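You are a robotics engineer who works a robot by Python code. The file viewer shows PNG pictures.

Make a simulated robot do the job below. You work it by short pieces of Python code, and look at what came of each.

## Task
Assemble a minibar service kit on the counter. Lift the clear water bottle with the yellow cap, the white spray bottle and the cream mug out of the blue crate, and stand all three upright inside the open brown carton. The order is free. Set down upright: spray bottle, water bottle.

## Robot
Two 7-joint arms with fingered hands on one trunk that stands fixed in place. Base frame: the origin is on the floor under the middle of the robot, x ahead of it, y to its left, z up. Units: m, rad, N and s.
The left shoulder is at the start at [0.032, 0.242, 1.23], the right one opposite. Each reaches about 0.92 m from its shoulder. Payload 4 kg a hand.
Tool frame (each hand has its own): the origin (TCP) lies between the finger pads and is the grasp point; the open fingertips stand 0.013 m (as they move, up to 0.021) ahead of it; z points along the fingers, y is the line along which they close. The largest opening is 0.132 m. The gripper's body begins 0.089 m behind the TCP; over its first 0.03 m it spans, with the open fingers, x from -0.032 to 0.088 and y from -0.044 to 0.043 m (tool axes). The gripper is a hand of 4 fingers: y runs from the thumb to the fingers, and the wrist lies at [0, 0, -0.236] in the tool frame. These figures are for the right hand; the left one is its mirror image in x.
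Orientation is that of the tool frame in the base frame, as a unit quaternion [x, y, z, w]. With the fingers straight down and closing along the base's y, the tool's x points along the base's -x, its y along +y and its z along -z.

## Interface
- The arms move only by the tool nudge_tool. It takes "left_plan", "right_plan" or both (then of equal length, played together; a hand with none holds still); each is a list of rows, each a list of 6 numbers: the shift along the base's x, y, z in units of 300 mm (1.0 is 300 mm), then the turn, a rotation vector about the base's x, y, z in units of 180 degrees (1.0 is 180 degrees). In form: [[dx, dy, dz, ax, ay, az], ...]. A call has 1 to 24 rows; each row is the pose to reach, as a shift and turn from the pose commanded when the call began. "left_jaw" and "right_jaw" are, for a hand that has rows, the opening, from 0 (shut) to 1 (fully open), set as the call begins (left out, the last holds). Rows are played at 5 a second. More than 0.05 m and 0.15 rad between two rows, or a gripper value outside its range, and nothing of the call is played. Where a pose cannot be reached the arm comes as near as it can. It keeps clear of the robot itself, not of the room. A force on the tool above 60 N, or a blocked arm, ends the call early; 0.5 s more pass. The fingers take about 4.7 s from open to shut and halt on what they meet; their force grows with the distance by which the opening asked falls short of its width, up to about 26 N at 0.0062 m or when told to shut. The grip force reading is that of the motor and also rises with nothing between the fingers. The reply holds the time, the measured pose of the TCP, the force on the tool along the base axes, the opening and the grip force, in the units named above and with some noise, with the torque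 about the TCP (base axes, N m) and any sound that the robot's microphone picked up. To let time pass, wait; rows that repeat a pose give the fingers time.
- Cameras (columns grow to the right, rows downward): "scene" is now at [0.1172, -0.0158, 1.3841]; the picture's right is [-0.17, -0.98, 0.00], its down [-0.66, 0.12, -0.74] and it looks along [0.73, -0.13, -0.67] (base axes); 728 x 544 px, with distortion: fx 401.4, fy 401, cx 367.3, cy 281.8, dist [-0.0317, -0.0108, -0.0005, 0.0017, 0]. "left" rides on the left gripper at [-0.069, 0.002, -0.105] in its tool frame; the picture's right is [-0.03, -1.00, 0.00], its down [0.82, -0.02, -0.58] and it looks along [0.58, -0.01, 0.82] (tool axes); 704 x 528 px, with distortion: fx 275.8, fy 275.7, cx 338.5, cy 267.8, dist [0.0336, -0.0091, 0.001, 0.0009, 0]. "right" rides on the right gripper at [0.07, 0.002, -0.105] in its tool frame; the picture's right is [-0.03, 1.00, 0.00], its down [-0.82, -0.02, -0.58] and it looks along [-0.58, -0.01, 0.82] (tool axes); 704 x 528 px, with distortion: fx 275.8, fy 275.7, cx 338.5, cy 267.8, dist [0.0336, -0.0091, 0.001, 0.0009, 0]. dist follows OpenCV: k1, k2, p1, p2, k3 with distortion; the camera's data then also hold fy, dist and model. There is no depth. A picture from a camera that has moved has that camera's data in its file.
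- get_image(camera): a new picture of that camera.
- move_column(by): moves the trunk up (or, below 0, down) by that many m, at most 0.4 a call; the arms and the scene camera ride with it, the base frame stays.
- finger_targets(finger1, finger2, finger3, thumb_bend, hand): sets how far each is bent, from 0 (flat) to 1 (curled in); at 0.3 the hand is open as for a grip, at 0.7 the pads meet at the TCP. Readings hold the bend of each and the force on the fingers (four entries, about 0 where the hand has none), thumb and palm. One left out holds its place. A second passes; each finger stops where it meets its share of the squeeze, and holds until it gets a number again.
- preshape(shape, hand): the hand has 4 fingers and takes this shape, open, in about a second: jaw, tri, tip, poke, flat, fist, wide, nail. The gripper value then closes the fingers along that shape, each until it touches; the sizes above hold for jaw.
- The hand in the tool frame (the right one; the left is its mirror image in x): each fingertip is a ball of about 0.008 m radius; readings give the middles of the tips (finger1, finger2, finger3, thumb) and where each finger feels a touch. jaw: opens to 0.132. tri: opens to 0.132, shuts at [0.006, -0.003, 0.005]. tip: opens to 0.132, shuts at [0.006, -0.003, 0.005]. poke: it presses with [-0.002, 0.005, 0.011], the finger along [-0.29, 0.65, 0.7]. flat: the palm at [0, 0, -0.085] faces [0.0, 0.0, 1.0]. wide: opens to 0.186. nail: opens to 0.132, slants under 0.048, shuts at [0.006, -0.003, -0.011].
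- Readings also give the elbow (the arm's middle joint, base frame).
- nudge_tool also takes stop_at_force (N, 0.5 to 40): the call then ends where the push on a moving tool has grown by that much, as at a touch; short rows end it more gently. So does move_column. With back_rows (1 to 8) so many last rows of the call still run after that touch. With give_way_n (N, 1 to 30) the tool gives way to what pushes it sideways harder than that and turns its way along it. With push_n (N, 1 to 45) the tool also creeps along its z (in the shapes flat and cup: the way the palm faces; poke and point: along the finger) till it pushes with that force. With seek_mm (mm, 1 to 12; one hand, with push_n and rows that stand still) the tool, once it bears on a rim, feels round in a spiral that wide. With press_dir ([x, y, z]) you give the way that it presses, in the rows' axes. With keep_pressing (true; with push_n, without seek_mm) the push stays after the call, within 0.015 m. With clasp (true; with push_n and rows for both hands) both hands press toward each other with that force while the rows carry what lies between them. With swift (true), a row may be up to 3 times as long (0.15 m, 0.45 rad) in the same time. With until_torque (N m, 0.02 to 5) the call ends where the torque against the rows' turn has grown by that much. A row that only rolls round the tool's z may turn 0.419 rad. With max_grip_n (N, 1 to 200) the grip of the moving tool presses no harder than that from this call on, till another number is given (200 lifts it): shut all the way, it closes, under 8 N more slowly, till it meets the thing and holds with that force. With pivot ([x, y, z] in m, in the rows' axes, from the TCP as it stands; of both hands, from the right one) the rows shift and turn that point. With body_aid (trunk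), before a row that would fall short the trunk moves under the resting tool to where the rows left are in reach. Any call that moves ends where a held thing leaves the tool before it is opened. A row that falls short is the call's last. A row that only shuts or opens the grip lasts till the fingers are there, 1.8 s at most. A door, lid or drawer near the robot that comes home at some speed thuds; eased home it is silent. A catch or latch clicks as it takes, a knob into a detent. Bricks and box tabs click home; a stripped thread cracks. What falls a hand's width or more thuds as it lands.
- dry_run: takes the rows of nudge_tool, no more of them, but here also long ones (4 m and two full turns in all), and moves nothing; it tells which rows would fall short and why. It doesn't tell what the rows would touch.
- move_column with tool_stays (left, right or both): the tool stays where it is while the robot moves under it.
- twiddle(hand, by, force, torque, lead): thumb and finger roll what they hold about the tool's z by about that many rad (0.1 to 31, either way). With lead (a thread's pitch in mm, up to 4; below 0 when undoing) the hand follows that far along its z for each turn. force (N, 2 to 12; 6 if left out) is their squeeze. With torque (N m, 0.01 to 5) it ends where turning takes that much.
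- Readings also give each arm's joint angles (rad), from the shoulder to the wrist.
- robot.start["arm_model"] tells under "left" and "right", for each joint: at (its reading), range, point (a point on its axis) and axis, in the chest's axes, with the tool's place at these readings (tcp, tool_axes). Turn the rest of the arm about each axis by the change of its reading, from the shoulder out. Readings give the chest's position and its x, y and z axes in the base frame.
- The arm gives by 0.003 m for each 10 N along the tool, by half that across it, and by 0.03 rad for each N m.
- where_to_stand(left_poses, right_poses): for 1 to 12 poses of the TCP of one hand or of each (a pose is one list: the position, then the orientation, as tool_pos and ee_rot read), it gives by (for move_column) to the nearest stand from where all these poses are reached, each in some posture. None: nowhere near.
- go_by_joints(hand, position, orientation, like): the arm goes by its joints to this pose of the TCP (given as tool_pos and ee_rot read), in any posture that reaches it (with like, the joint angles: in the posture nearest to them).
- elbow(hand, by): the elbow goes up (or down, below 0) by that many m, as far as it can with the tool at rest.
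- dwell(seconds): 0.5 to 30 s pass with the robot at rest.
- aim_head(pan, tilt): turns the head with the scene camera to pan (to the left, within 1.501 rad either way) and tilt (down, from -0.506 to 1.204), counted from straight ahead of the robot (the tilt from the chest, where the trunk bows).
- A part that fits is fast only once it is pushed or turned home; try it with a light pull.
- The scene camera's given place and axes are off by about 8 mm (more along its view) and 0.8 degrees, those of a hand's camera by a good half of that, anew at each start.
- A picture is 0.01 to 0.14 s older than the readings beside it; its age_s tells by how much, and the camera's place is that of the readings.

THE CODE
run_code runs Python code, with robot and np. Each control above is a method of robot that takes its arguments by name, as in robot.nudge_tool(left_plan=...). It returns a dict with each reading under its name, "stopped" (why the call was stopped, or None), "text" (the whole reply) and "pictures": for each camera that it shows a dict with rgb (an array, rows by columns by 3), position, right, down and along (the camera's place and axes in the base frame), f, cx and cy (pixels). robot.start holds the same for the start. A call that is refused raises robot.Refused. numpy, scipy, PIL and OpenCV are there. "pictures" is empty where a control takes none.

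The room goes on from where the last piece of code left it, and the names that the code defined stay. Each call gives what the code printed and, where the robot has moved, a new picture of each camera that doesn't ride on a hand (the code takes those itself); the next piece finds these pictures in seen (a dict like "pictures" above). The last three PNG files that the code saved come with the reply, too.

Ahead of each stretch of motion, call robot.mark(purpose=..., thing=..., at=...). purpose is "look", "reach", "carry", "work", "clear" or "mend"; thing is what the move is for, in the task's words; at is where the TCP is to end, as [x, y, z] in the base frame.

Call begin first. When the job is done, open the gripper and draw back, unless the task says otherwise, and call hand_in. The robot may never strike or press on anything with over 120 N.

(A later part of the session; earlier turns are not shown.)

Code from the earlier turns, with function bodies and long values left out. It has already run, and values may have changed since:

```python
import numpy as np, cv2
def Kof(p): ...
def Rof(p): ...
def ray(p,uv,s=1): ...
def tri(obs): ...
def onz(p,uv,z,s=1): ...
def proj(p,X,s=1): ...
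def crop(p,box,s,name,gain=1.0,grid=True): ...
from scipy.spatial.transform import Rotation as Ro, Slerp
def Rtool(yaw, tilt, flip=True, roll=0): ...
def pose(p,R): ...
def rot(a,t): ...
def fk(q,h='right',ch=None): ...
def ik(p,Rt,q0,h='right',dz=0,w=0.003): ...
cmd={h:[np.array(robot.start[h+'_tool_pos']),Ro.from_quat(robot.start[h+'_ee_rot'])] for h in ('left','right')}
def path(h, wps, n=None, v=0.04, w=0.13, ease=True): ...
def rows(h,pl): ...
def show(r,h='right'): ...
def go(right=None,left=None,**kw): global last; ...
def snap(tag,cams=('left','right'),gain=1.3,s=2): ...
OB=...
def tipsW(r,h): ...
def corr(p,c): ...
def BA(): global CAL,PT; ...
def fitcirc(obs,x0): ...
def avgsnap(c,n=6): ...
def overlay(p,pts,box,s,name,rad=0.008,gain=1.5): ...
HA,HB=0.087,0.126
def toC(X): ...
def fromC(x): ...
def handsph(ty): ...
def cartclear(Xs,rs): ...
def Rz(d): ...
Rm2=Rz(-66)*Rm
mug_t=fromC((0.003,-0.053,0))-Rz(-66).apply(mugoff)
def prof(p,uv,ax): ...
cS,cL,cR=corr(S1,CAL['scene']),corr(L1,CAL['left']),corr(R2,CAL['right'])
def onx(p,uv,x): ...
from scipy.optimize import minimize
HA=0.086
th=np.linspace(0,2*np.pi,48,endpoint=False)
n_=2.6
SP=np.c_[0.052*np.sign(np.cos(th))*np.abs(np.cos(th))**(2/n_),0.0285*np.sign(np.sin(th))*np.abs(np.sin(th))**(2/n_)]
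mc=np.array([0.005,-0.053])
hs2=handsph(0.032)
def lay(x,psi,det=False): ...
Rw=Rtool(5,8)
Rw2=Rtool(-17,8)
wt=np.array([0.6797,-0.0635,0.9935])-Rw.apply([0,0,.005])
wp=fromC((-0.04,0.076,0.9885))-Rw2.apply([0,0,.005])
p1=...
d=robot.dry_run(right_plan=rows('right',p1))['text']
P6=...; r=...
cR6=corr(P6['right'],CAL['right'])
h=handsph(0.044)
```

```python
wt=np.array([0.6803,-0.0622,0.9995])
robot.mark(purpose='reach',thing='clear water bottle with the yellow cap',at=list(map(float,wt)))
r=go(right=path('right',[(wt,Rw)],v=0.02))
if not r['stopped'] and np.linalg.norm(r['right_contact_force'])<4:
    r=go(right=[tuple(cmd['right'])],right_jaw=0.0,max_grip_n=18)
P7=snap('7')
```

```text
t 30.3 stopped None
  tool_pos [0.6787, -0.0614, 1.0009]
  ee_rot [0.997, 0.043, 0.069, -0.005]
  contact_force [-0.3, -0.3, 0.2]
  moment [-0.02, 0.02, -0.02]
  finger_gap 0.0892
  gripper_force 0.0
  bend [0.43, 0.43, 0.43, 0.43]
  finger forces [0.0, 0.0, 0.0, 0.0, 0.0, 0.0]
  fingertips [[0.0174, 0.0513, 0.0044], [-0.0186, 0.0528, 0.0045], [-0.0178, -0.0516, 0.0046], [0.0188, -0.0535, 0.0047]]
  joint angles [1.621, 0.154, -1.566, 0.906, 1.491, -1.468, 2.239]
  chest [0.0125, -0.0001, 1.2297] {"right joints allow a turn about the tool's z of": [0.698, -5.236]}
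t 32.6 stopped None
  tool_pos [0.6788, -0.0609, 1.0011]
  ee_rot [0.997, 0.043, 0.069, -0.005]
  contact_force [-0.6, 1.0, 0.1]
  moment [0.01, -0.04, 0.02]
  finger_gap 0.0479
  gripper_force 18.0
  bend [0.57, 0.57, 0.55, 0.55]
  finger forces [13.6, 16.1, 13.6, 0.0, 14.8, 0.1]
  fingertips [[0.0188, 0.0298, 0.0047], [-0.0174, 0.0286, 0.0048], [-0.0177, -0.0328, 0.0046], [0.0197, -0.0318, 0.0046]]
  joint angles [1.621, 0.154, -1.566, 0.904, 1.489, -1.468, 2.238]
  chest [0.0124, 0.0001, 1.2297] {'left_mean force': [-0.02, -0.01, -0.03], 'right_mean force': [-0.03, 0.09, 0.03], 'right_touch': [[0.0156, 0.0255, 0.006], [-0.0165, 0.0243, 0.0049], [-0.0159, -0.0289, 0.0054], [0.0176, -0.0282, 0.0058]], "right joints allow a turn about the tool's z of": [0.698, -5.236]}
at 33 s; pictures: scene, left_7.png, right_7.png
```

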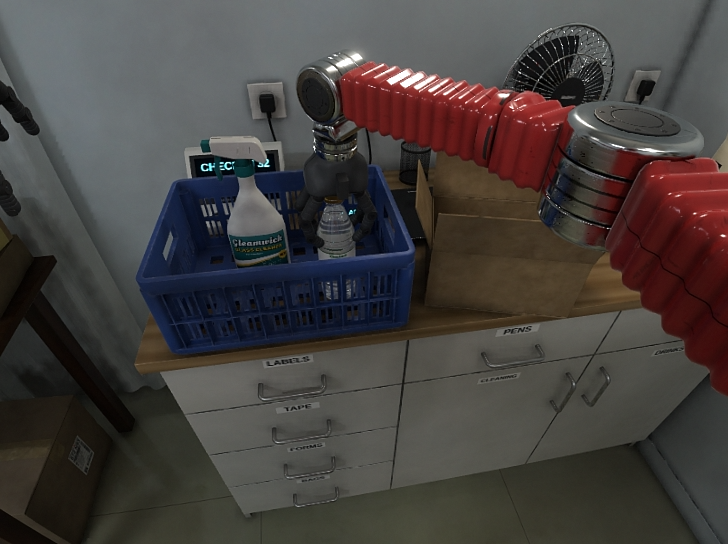

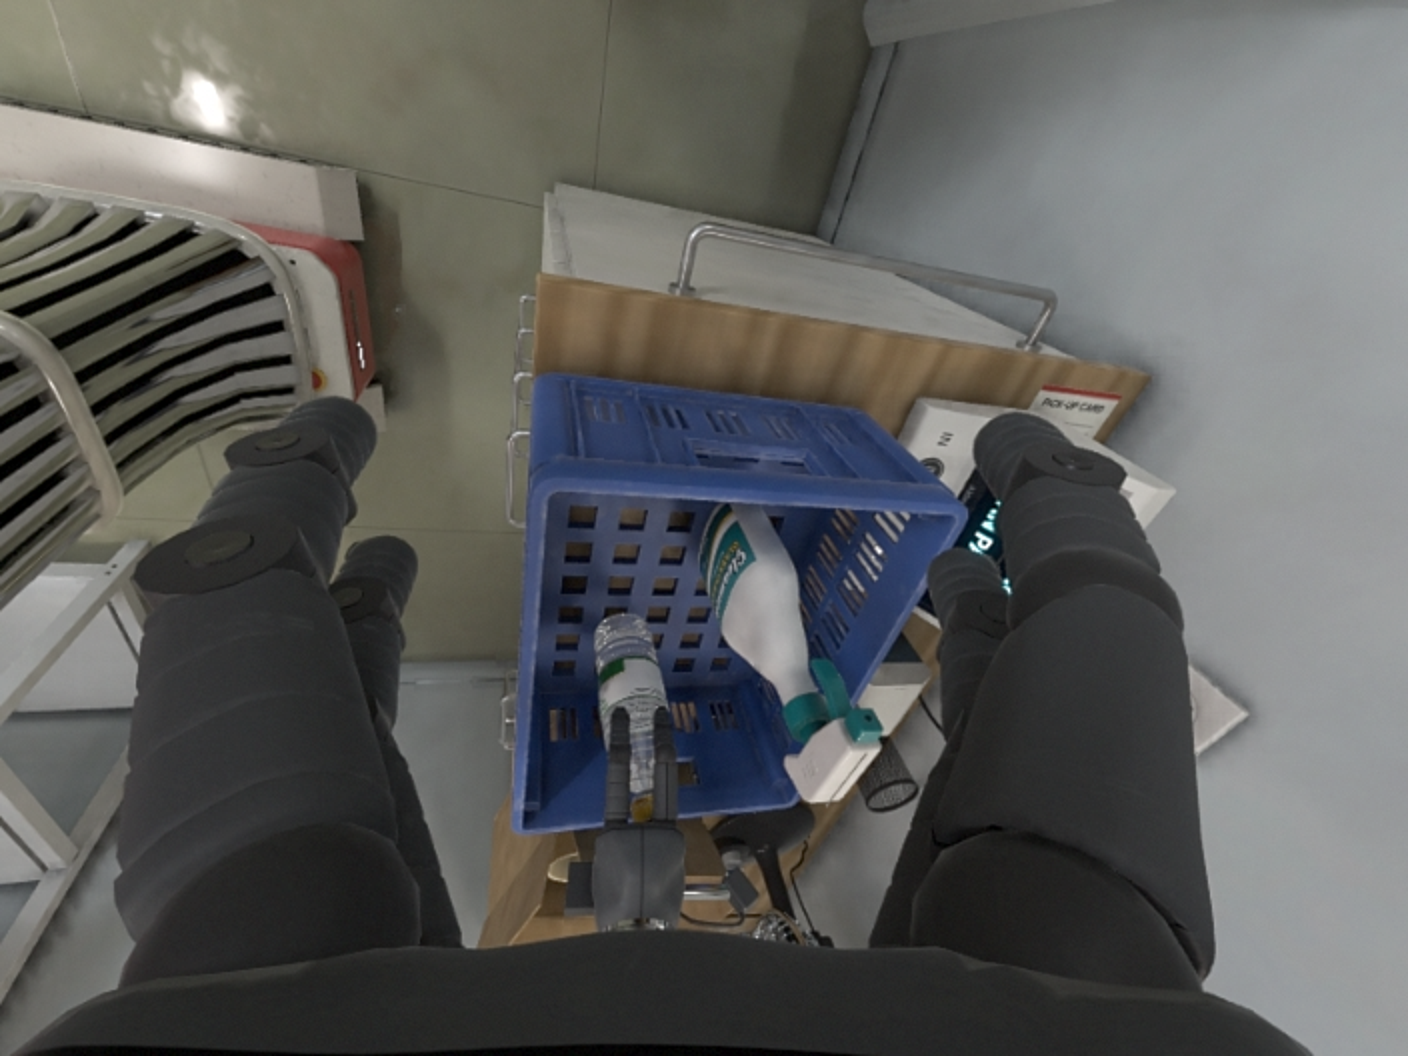

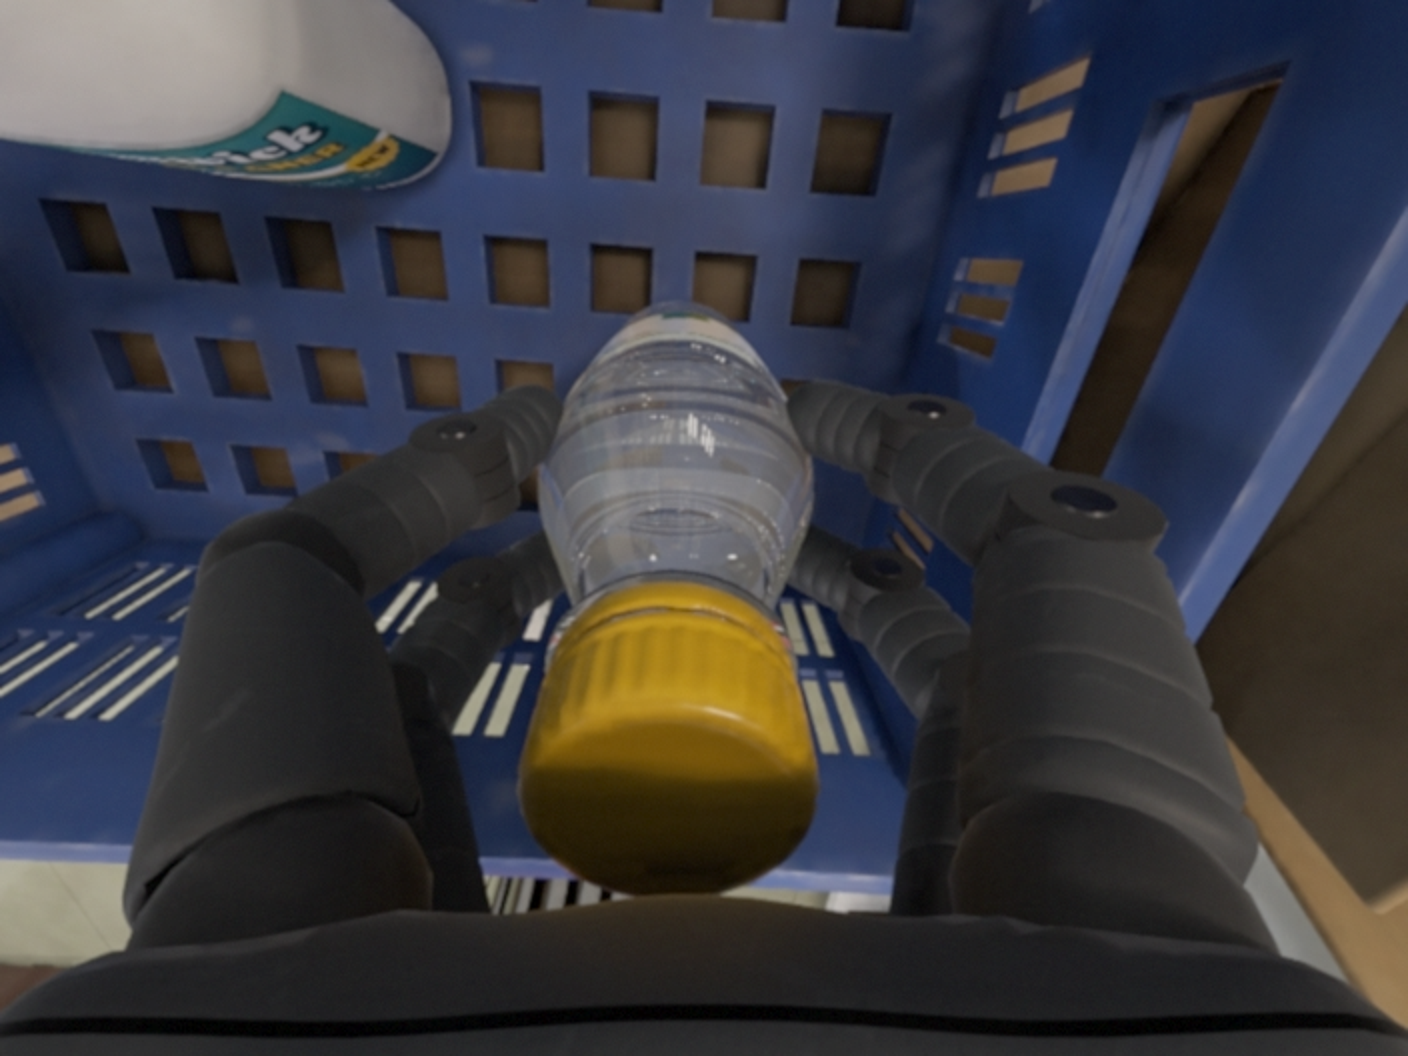

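```python
wp=fromC((-0.039,0.066,0.9945))-Rw2.apply([0,-0.0015,0]);print(wp)
robot.mark(purpose='carry',thing='clear water bottle with the yellow cap',at=list(map(float,wp)))
r=go(right=path('right',[(wt+[0,0,0.04],Rw)],v=0.015))
P8=snap('8',('right',))
p2=path('right',[((0.672,-0.064,1.13),Rw),((0.655,-0.09,1.21),Rtool(1,8)),((0.648,-0.17,1.23),Rtool(-8,8)),((0.65,-0.255,1.21),Rtool(-15,8)),((wp[0]+.004,wp[1]-.002,1.145),Rw2)],v=0.028)
print(len(p2),robot.dry_run(right_plan=rows('right',p2))['text']);print(np.array([toC(p) for p,_ in p2]))
```

```text
[ 0.6522 -0.2897  0.9945]
t 34.2 stopped None
  tool_pos [0.6791, -0.0618, 1.0394]
  ee_rot [0.997, 0.043, 0.069, -0.005]
  contact_force [-1.2, -0.9, -5.5]
  moment [0.01, -0.02, 0.0]
  finger_gap 0.0478
  gripper_force 17.9
  bend [0.57, 0.57, 0.55, 0.55]
  finger forces [12.8, 16.0, 13.5, 0.1, 13.8, 0.0]
  fingertips [[0.0188, 0.0298, 0.0047], [-0.0174, 0.0286, 0.0048], [-0.0177, -0.0328, 0.0046], [0.0197, -0.0318, 0.0046]]
  joint angles [1.672, 0.147, -1.531, 0.888, 1.503, -1.531, 2.225]
  chest [0.013, -0.0, 1.2297] {'right_touch': [[0.0141, 0.0261, 0.0063], [-0.0167, 0.0251, 0.0044], [-0.0157, -0.0291, 0.0051], [0.0171, -0.0275, 0.0063]], "right joints allow a turn about the tool's z of": [0.698, -5.236]}
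17 every row is in reach
right fingertips at the last pose, as now bent (base frame): [[0.664, -0.324, 1.143], [0.63, -0.314, 1.138], [0.648, -0.255, 1.138], [0.683, -0.266, 1.143]]
[[-0.0794  0.29    1.052 ]
 [-0.0809  0.2893  1.0752]
 [-0.0833  0.2879  1.1021]
 [-0.0861  0.2862  1.1284]
 [-0.0896  0.2814  1.1569]
 [-0.0932  0.2716  1.1859]
 [-0.095   0.2593  1.2071]
 [-0.0932  0.242   1.2176]
 [-0.0878  0.2148  1.2255]
 [-0.0805  0.1855  1.2297]
 [-0.0723  0.1591  1.2288]
 [-0.0633  0.1315  1.2234]
 [-0.0549  0.107   1.2151]
 [-0.0484  0.0895  1.2039]
 [-0.042   0.0757  1.1828]
 [-0.037   0.067   1.1589]
 [-0.0346  0.0638  1.145 ]]
at 34 s; pictures: scene, right_8.png
```

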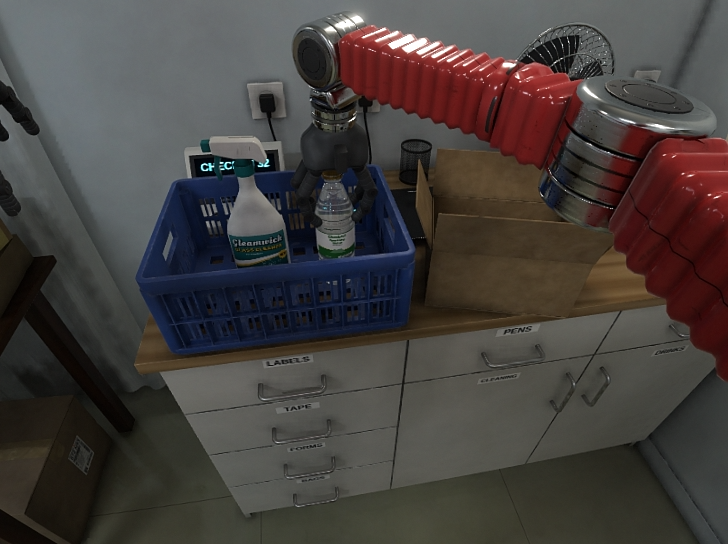

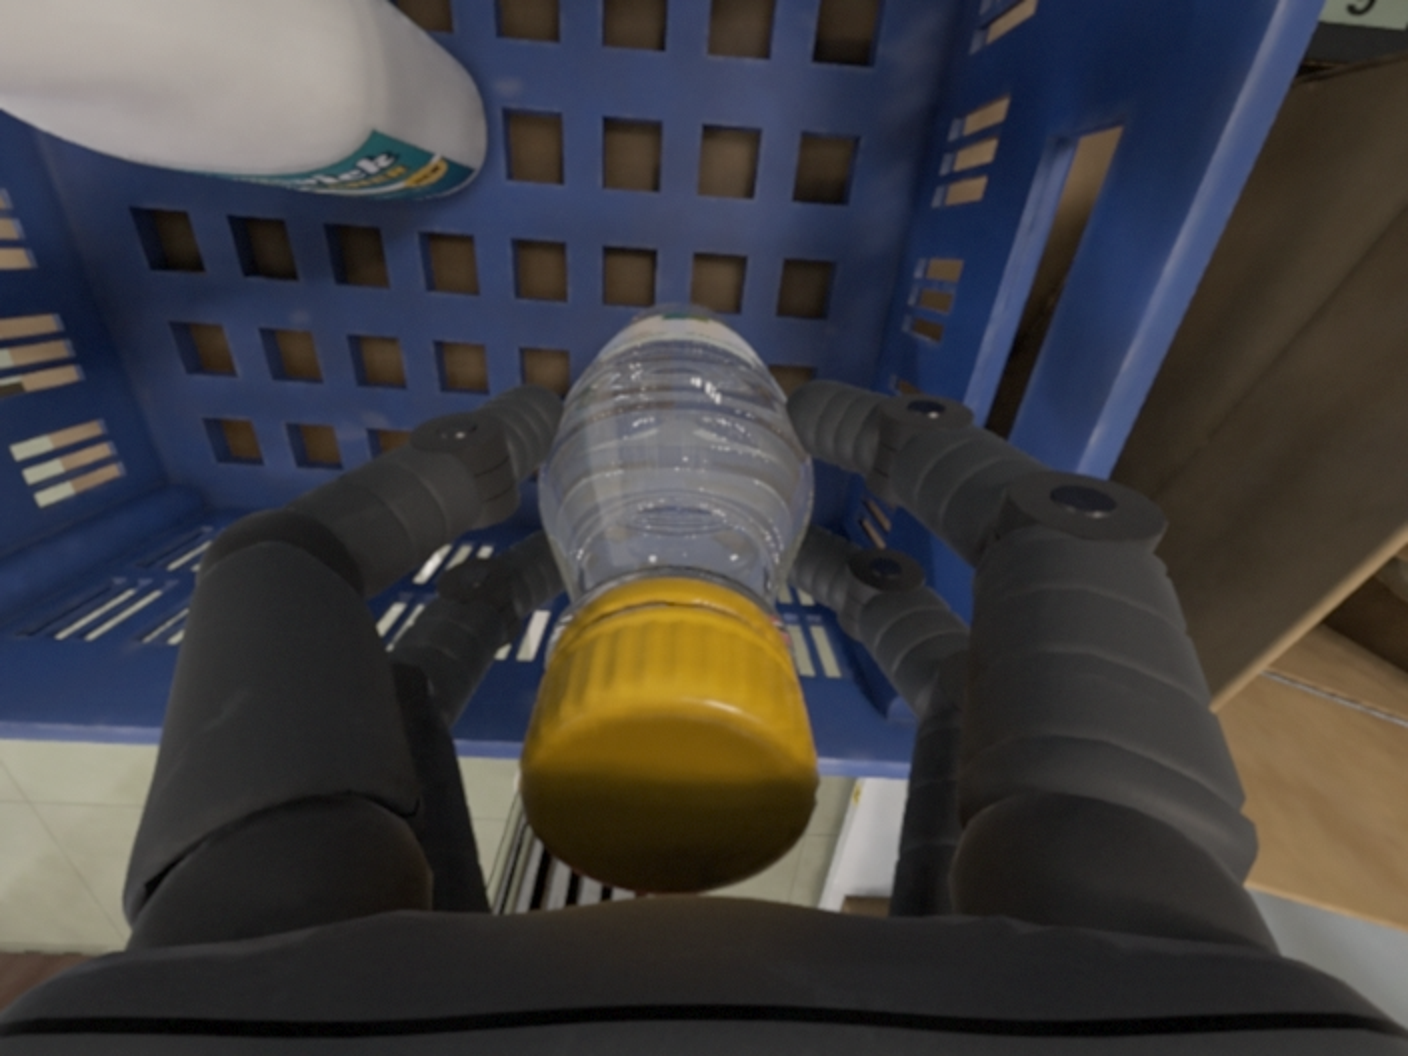

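```python
wp=wp+[0.0012,-0.0005,0]
p2=path('right',[((0.672,-0.064,1.13),Rw),((0.655,-0.09,1.21),Rtool(1,8)),((0.648,-0.17,1.232),Rtool(-8,8)),((0.652,-0.255,1.212),Rtool(-15,8)),((wp[0]+.004,wp[1]-.002,1.145),Rw2),((wp[0],wp[1],1.008),Rw2)],n=24)
d=robot.dry_run(right_plan=rows('right',p2))['text'];print(d)
if d.startswith('every'):
    r=go(right=p2)
    if not r['stopped'] and r['right_contact_force'][2]<-3:
        r=go(right=path('right',[((wp[0],wp[1],0.9935),Rw2)],v=0.0025,ease=False),stop_at_force=6)
P9=snap('9',('right',))
```

```text
every row is in reach
right fingertips at the last pose, as now bent (base frame): [[0.661, -0.323, 1.006], [0.627, -0.312, 1.001], [0.645, -0.253, 1.001], [0.68, -0.265, 1.006]]
t 39.4 stopped None
  tool_pos [0.6517, -0.2907, 1.0071]
  ee_rot [0.987, -0.148, 0.067, 0.011]
  contact_force [0.0, -0.1, -5.4]
  moment [-0.02, 0.01, -0.01]
  finger_gap 0.0479
  gripper_force 18.2
  bend [0.57, 0.57, 0.55, 0.55]
  finger forces [12.5, 17.1, 14.3, 0.1, 15.1, 0.1]
  fingertips [[0.0188, 0.0298, 0.0047], [-0.0174, 0.0286, 0.0048], [-0.0177, -0.0328, 0.0046], [0.0197, -0.0318, 0.0046]]
  joint angles [1.632, 0.658, -1.569, 1.239, 1.473, -1.501, 2.454]
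  chest [0.0129, -0.0007, 1.2334] {'right_touch': [[0.0146, 0.0259, 0.0062], [-0.0167, 0.0257, 0.0053], [-0.0144, -0.029, 0.0056], [0.0164, -0.0284, 0.0059]], "right joints allow a turn about the tool's z of": [0.524, -5.411]}
t 41.1 stopped None
  tool_pos [0.6525, -0.2907, 0.9935]
  ee_rot [0.987, -0.148, 0.067, 0.011]
  contact_force [0.2, 0.1, -5.6]
  moment [-0.01, 0.07, 0.03]
  finger_gap 0.0479
  gripper_force 18.5
  bend [0.57, 0.57, 0.55, 0.55]
  finger forces [12.5, 17.1, 14.3, 0.0, 15.0, 0.1]
  fingertips [[0.0188, 0.0298, 0.0047], [-0.0174, 0.0286, 0.0048], [-0.0177, -0.0328, 0.0046], [0.0197, -0.0318, 0.0046]]
  joint angles [1.609, 0.654, -1.569, 1.232, 1.461, -1.48, 2.452]
  chest [0.013, -0.0007, 1.2334] {'right_touch': [[0.0151, 0.0259, 0.006], [-0.0166, 0.0252, 0.0055], [-0.0147, -0.0293, 0.0051], [0.0174, -0.0281, 0.0062]], "right joints allow a turn about the tool's z of": [0.524, -5.411]}
at 41 s; pictures: scene, right_9.png
```

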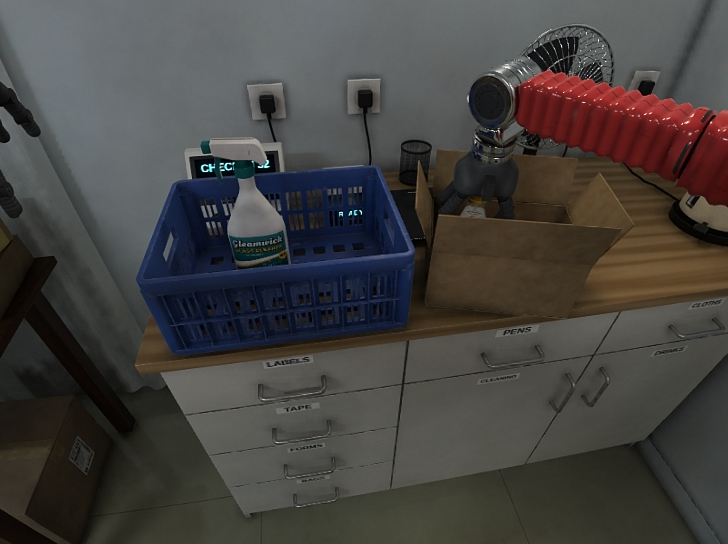

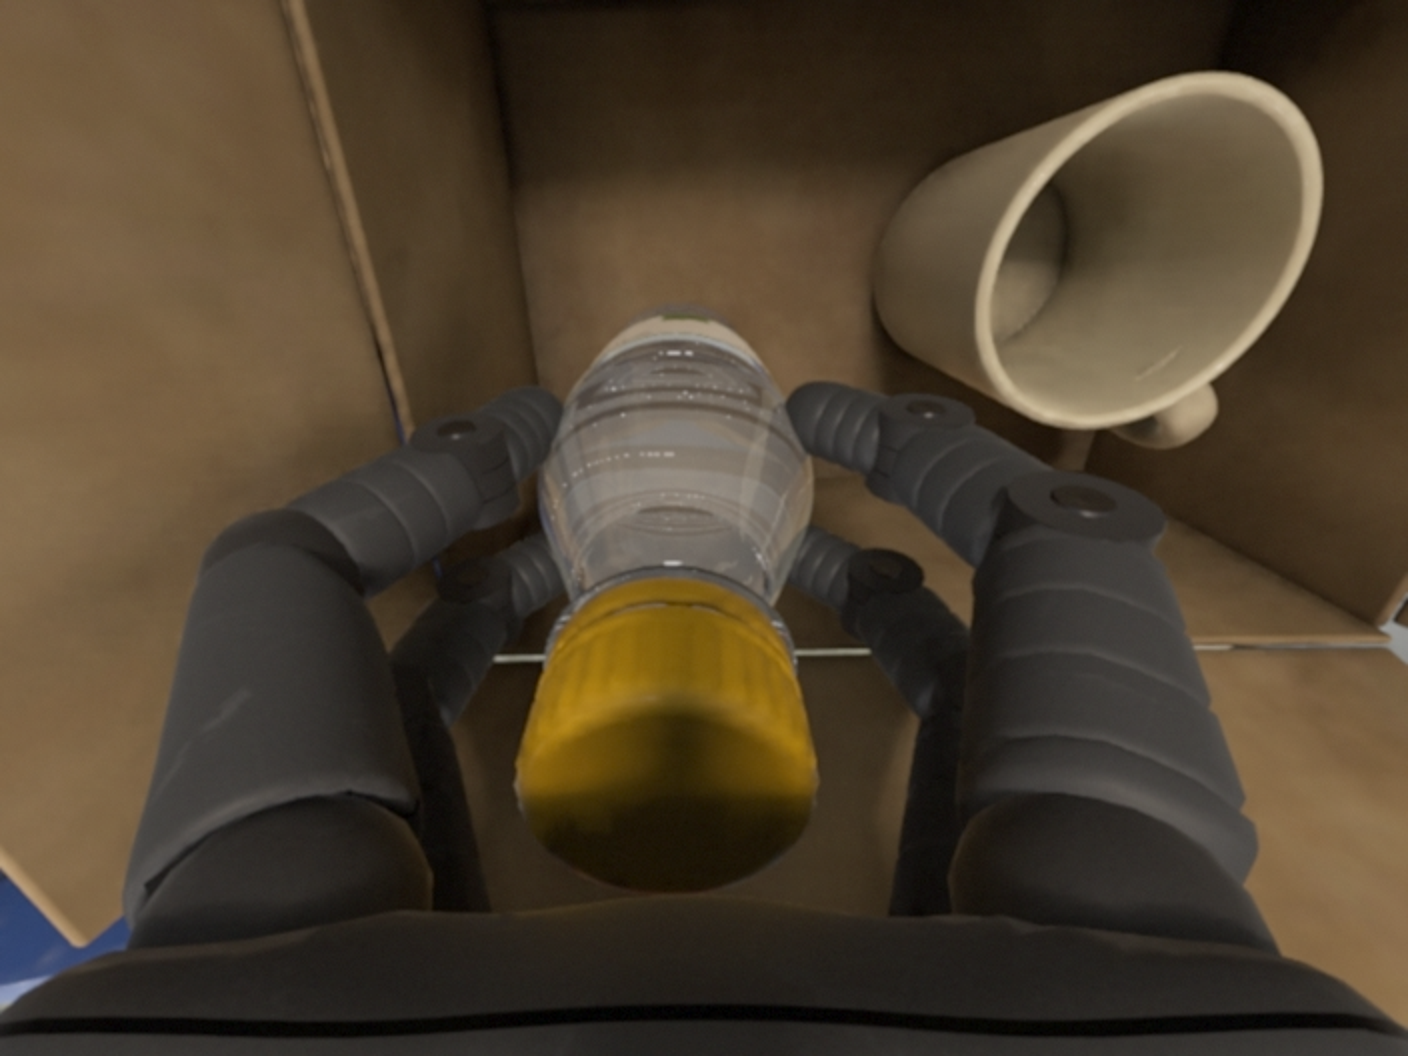

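```python
r=go(right=path('right',[((wp[0],wp[1],0.9905),Rw2)],n=2,ease=False))
if r['right_contact_force'][2]>-2.5:
    robot.mark(purpose='clear',thing='clear water bottle with the yellow cap',at=[float(wp[0]),float(wp[1]),1.12])
    r=go(right=[tuple(cmd['right'])],right_jaw=0.56)
P9=snap('9',('right',))
```

```text
t 42.0 stopped None
  tool_pos [0.6524, -0.2905, 0.9932]
  ee_rot [0.987, -0.148, 0.068, 0.009]
  contact_force [-0.2, -0.7, 0.2]
  moment [0.0, 0.01, 0.01]
  finger_gap 0.0478
  gripper_force 17.4
  bend [0.57, 0.57, 0.55, 0.55]
  finger forces [13.5, 18.0, 14.6, 0.1, 16.0, 0.0]
  fingertips [[0.0188, 0.0298, 0.0047], [-0.0174, 0.0286, 0.0048], [-0.0176, -0.031, 0.0056], [0.0197, -0.0318, 0.0046]]
  joint angles [1.607, 0.654, -1.569, 1.232, 1.459, -1.478, 2.452]
  chest [0.0124, -0.0005, 1.2335] {'right_touch': [[0.0145, 0.0257, 0.0052], [-0.0169, 0.0248, 0.0045], [-0.015, -0.029, 0.0049], [0.0175, -0.0275, 0.0059]], "right joints allow a turn about the tool's z of": [0.524, -5.411]}
t 44.2 stopped None
  tool_pos [0.6525, -0.2903, 0.9938]
  ee_rot [0.987, -0.148, 0.068, 0.009]
  contact_force [-0.6, 0.1, -0.1]
  moment [-0.04, 0.02, 0.01]
  finger_gap 0.0736
  gripper_force 0.0
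  bend [0.48, 0.47, 0.47, 0.48]
  finger forces [0.0, 0.0, 0.1, 0.1, 0.0, 0.1]
  fingertips [[0.0188, 0.0448, 0.0052], [-0.0181, 0.0468, 0.0049], [-0.0182, -0.0451, 0.0053], [0.019, -0.0448, 0.0048]]
  joint angles [1.607, 0.653, -1.567, 1.23, 1.461, -1.48, 2.452]
  chest [0.0125, -0.0005, 1.2334] {'left_mean force': [-0.02, -0.06, -0.29], 'right_mean force': [-0.39, -0.39, -0.65], "right joints allow a turn about the tool's z of": [0.524, -5.411]}
at 44 s; pictures: scene, right_9.png
```

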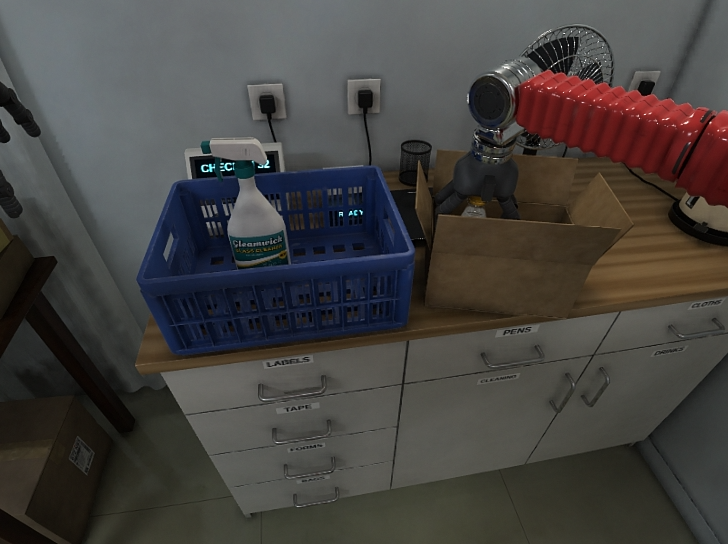

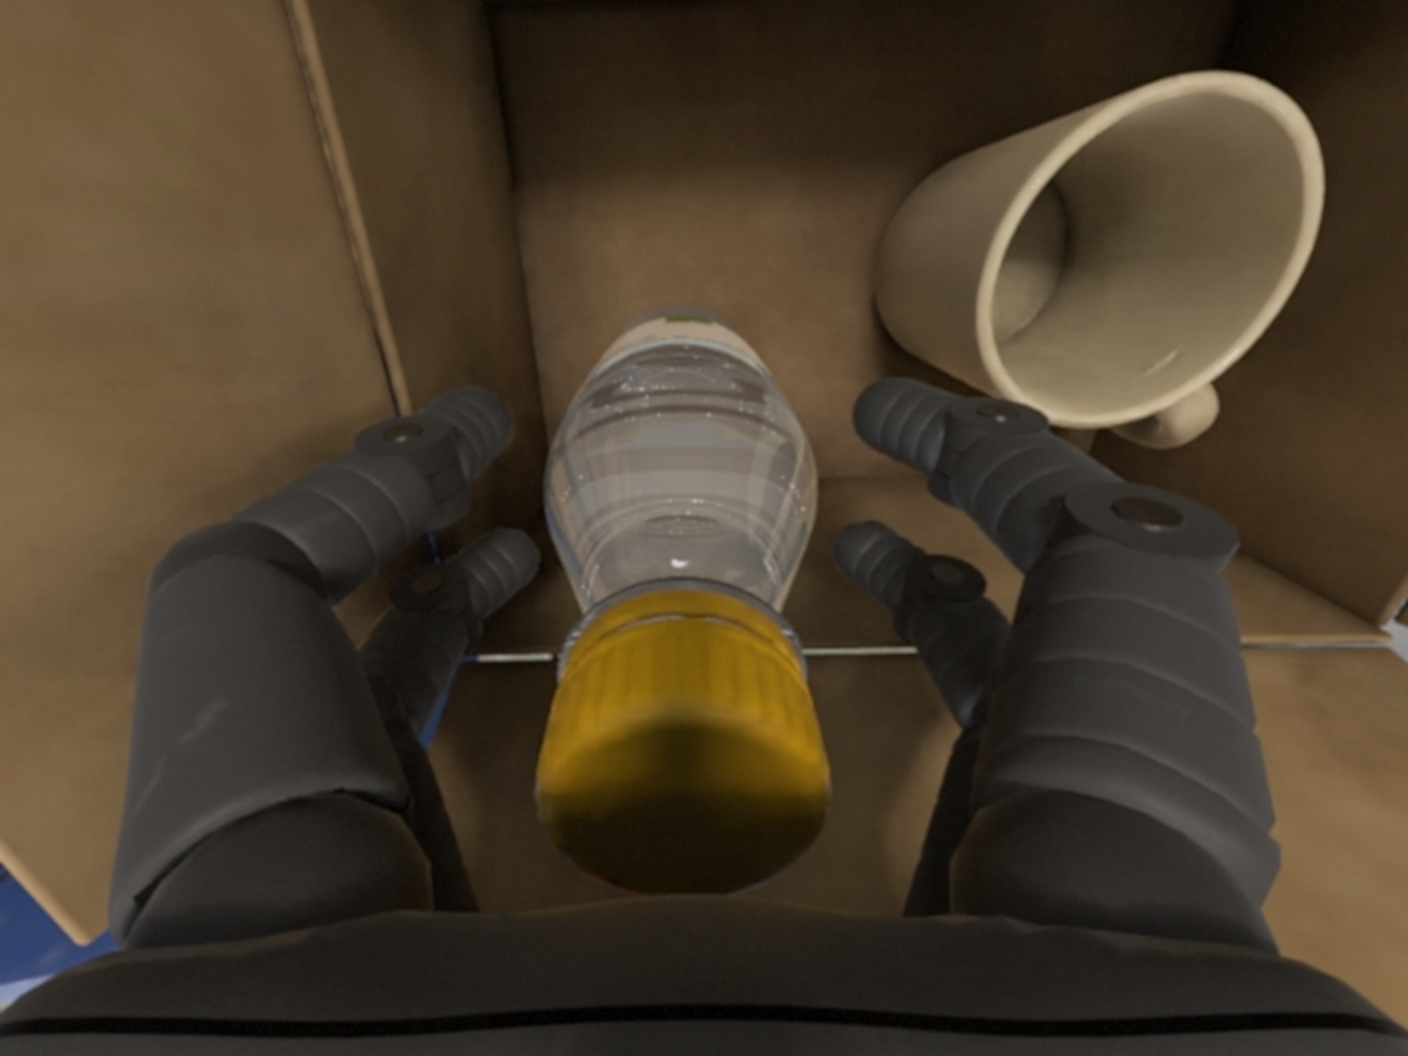

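```python
SA=np.array([0.7685,0.077])
def sprayTCP(ax,R,zc): return np.array([ax[0],ax[1],zc])-R.apply([-.018,0.002,.005])
qn=np.array(r['right_joint angles'])
wc=np.array([-0.039,0.065])
for hd,tl in ((66,62),(67,66),(68,68),(70,68)):
    Rs=Rtool(hd,tl);st=sprayTCP(SA,Rs,1.0805)
    p1=path('right',[((wp[0],wp[1],1.075),Rw2),((wp[0]+.005,wp[1]+.01,1.125),Rtool(-12,11)),((0.715,-0.16,1.155),Rtool(32,42)),((0.76,-0.02,1.13),Rs),(st,Rs)],v=0.035)
    q=qn.copy()
    for p,R in p1: q,e,pts=ik(p,R,q)
    R2_=Rz(-17)*Rs;sp=sprayTCP(fromC((0.04,0.05,0)),R2_,1.074);h=handsph(0.035);X=sp+R2_.apply(h[:,:3]);Xc=toC(X)
    dh=np.hypot(np.maximum(np.linalg.norm(Xc[:,:2]-wc,axis=1)-.016,0),np.maximum(Xc[:,2]-1.071,0))-h[:,3]
    print(hd,tl,st,len(p1),q.round(2),round(e,4),round(np.linalg.norm(pts[5]-pts[1]),3),'cap',dh.min().round(3),'carton',cartclear(X,h[:,3]).min().round(3))
    print('  ',robot.dry_run(right_plan=rows('right',p1))['text'])
```

```text
66 62 [0.7683 0.0815 1.0987] 21 [ 1.44  0.07 -1.09  0.64  1.86 -0.89  0.67] 0.0 0.665 cap 0.011 carton 0.035
   every row is in reach
right fingertips at the last pose, as now bent (base frame): [[0.813, 0.076, 1.112], [0.807, 0.06, 1.081], [0.724, 0.097, 1.081], [0.731, 0.113, 1.113]]
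67 66 [0.7677 0.0803 1.099 ] 22 [ 1.4   0.09 -1.04  0.66  1.9  -0.87  0.59] 0.0 0.664 cap 0.011 carton 0.034
   every row is in reach
right fingertips at the last pose, as now bent (base frame): [[0.813, 0.074, 1.113], [0.808, 0.06, 1.081], [0.724, 0.096, 1.081], [0.73, 0.11, 1.114]]
68 68 [0.7674 0.0797 1.0991] 22 [ 1.39  0.08 -1.01  0.64  1.94 -0.87  0.53] 0.0 0.665 cap 0.011 carton 0.034
   every row is in reach
right fingertips at the last pose, as now bent (base frame): [[0.812, 0.074, 1.114], [0.808, 0.061, 1.081], [0.724, 0.095, 1.081], [0.729, 0.108, 1.115]]
70 68 [0.7673 0.0797 1.0991] 22 [ 1.41  0.05 -0.99  0.55  1.97 -0.93  0.45] 0.0 0.671 cap 0.012 carton 0.033
   every row is in reach
right fingertips at the last pose, as now bent (base frame): [[0.812, 0.076, 1.114], [0.809, 0.062, 1.081], [0.723, 0.094, 1.081], [0.728, 0.107, 1.115]]
at 44 s; pictures: scene
```

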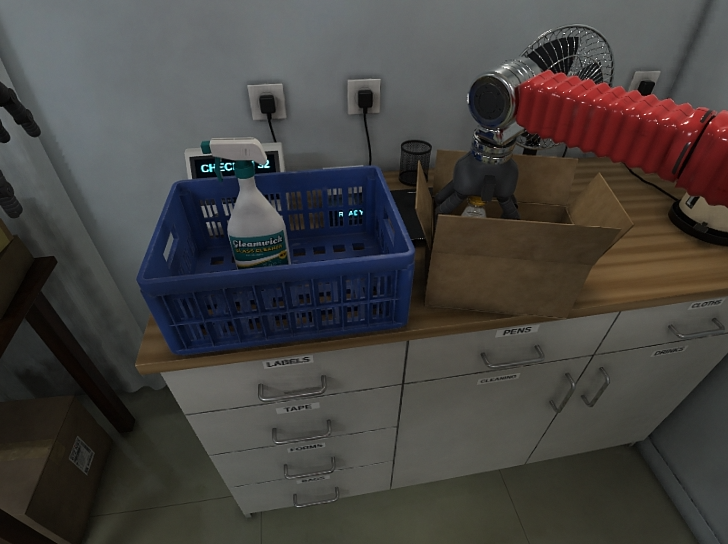

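```python
Rs=Rtool(70,67);st=sprayTCP(SA,Rs,1.0805)
p1=path('right',[((wp[0],wp[1],1.075),Rw2),((wp[0]+.004,wp[1]+.008,1.125),Rtool(-13,10)),((0.715,-0.15,1.155),Rtool(34,42)),((0.763,0.0,1.122),Rs)],v=0.035)
d=robot.dry_run(right_plan=rows('right',p1))['text'];print(len(p1),d)
if d.startswith('every'):
    robot.mark(purpose='reach',thing='white spray bottle',at=list(map(float,st)))
    r=go(right=p1)
    P10=snap('10')
```

```text
19 every row is in reach
right fingertips at the last pose, as now bent (base frame): [[0.808, -0.004, 1.137], [0.804, -0.017, 1.104], [0.719, 0.014, 1.104], [0.724, 0.027, 1.138]]
t 48.5 stopped None
  tool_pos [0.762, -0.0003, 1.1223]
  ee_rot [0.682, 0.481, 0.45, -0.318]
  contact_force [-0.3, -0.1, 0.5]
  moment [0.02, 0.02, -0.03]
  finger_gap 0.0736
  gripper_force 0.0
  bend [0.48, 0.47, 0.47, 0.48]
  finger forces [0.1, 0.0, 0.0, 0.0, 0.0, 0.0]
  fingertips [[0.0188, 0.0448, 0.0052], [-0.0182, 0.0447, 0.0045], [-0.0182, -0.0451, 0.0053], [0.019, -0.0448, 0.0048]]
  joint angles [1.396, 0.236, -0.983, 0.728, 1.972, -1.011, 0.513]
  chest [0.0123, -0.0002, 1.2327] {"right joints allow a turn about the tool's z of": [2.618, -3.491]}
at 48 s; pictures: scene, left_10.png, right_10.png
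```

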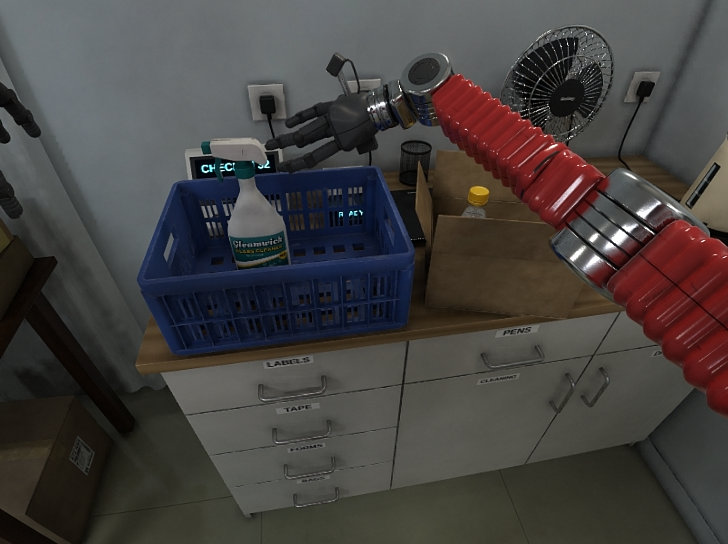

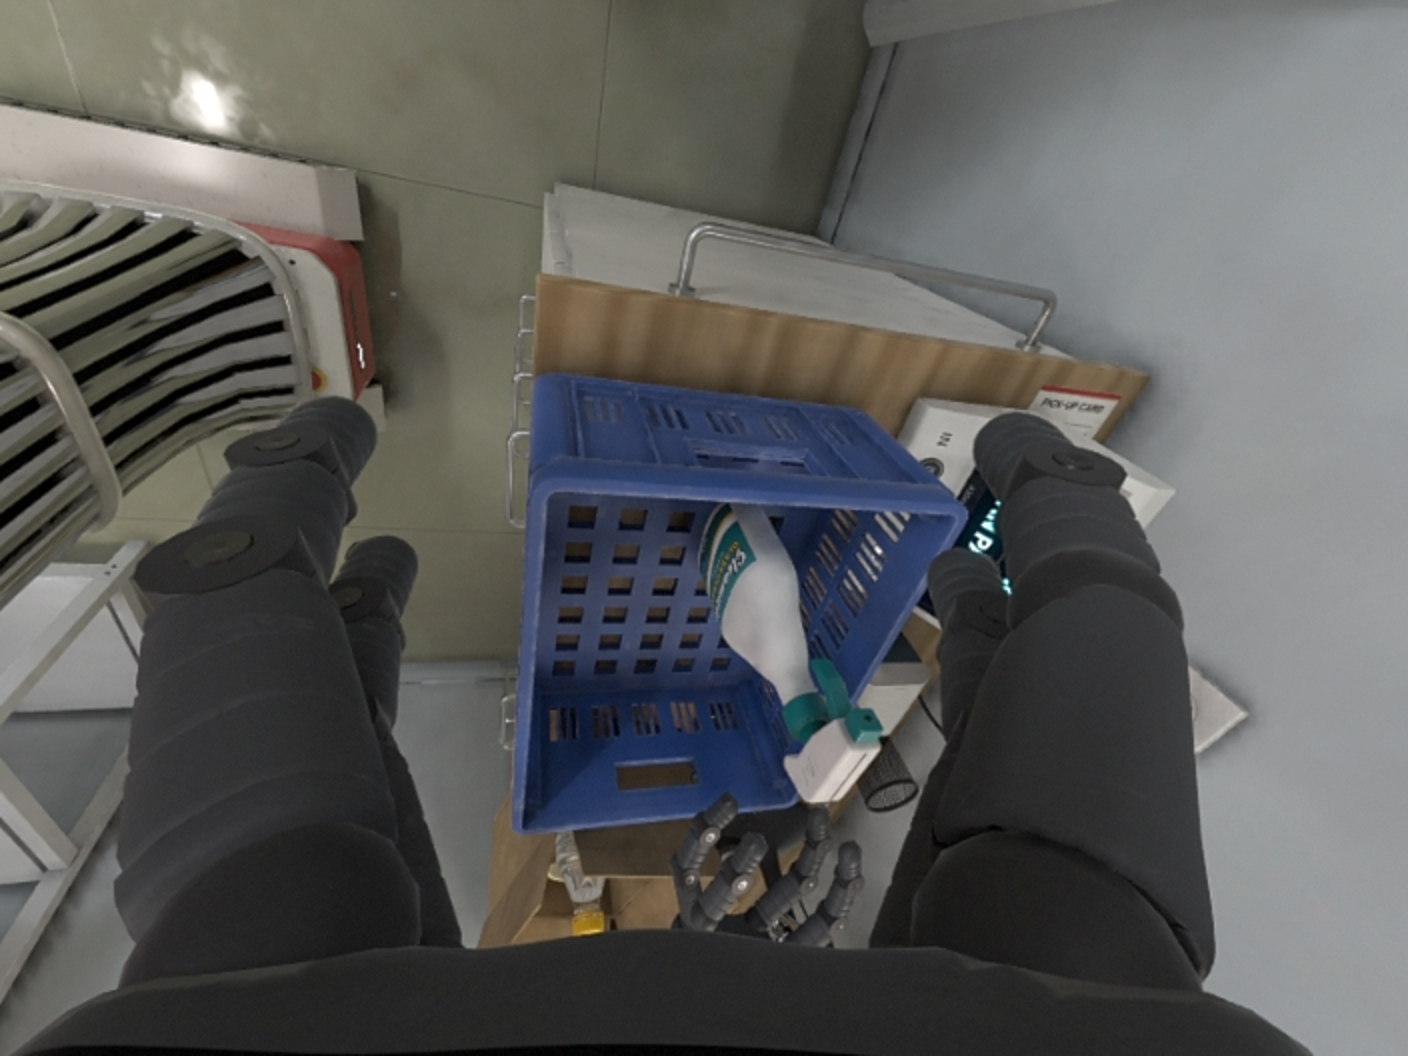

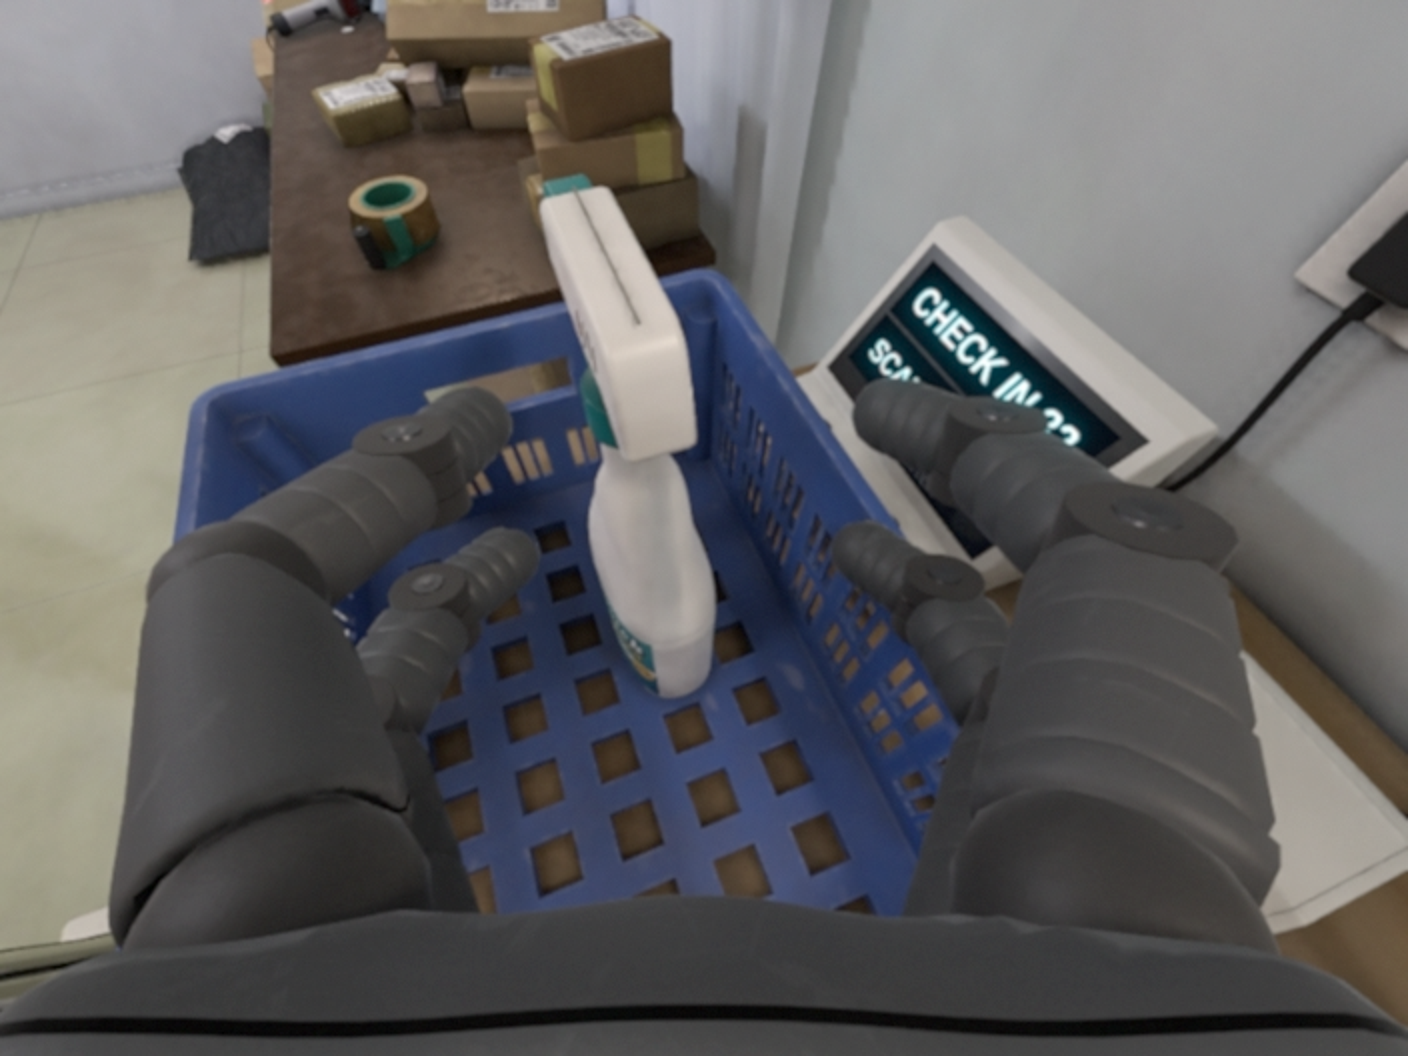

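```python
cR10,cL10,cS10=[corr(P10[c],CAL[c]) for c in ('right','left','scene')]
SPF={}
for n,a,b,c in [('seam front',(210.5,136.8),(432.3,376.5),(577,193)),('seam rear',(252,136.5),(412.5,401),(640,323)),('tail',(264.5,162),(391.5,378),(626,458))]:
    X,e=tri([ray(cS,a),ray(cL,b),ray(cR10,c,2)]);SPF[n]=X;print(n,X,np.round(e,4),onz(cR10,c,X[2],2))
print('tail R',onz(cR10,(694,443),1.09,2))
print('collar left edge',prof(cR10,(582/2,398/2),SA))
tp=tipsW(r,'right');print(tp)
for i,(a,b) in enumerate([((290,121.5),(424.5,425.5)),((287,138),(408.5,408.5)),((283,166),(363,401.5)),((270,144.5),(377,421))]): print(tri([ray(cS10,a),ray(cL10,b)]))
print('water cap',toC(onz(cS10,(479.5,190),1.0705)))
overlay(cS10,tp,(190,90,350,200),7,'a.png',0.006);overlay(cL10,tp,(330,320,450,470),7,'b.png',0.006)
```

```text
seam front [0.7703 0.1161 1.1326] [0.0016 0.0006 0.0012] [0.7701 0.1135 1.1326]
seam rear [0.77   0.0533 1.129 ] [0.0009 0.0007 0.0005] [0.7701 0.0526 1.129 ]
tail [0.7589 0.0416 1.0896] [0.0019 0.0019 0.0011] [0.7589 0.043  1.0896]
tail R [0.7808 0.0406 1.09  ]
collar left edge (1.0843, 0.0149)
[[ 0.8083 -0.0039  1.1375]
 [ 0.8031 -0.0181  1.1038]
 [ 0.7187  0.0127  1.1035]
 [ 0.7238  0.0259  1.1379]]
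(array([ 0.8087, -0.0074,  1.1371]), [np.float64(0.003055071948416168), np.float64(0.003055071948415969)])
(array([0.7898, 0.0008, 1.116 ]), [np.float64(0.00410050911695609), np.float64(0.004100509116956211)])
(array([0.7182, 0.0102, 1.1023]), [np.float64(0.0026723052465428424), np.float64(0.0026723052465428584)])
(array([0.724 , 0.0249, 1.136 ]), [np.float64(0.0021944316288327213), np.float64(0.0021944316288325916)])
water cap [-0.0354  0.0628  1.0705]
at 48 s; pictures: a.png, b.png
```

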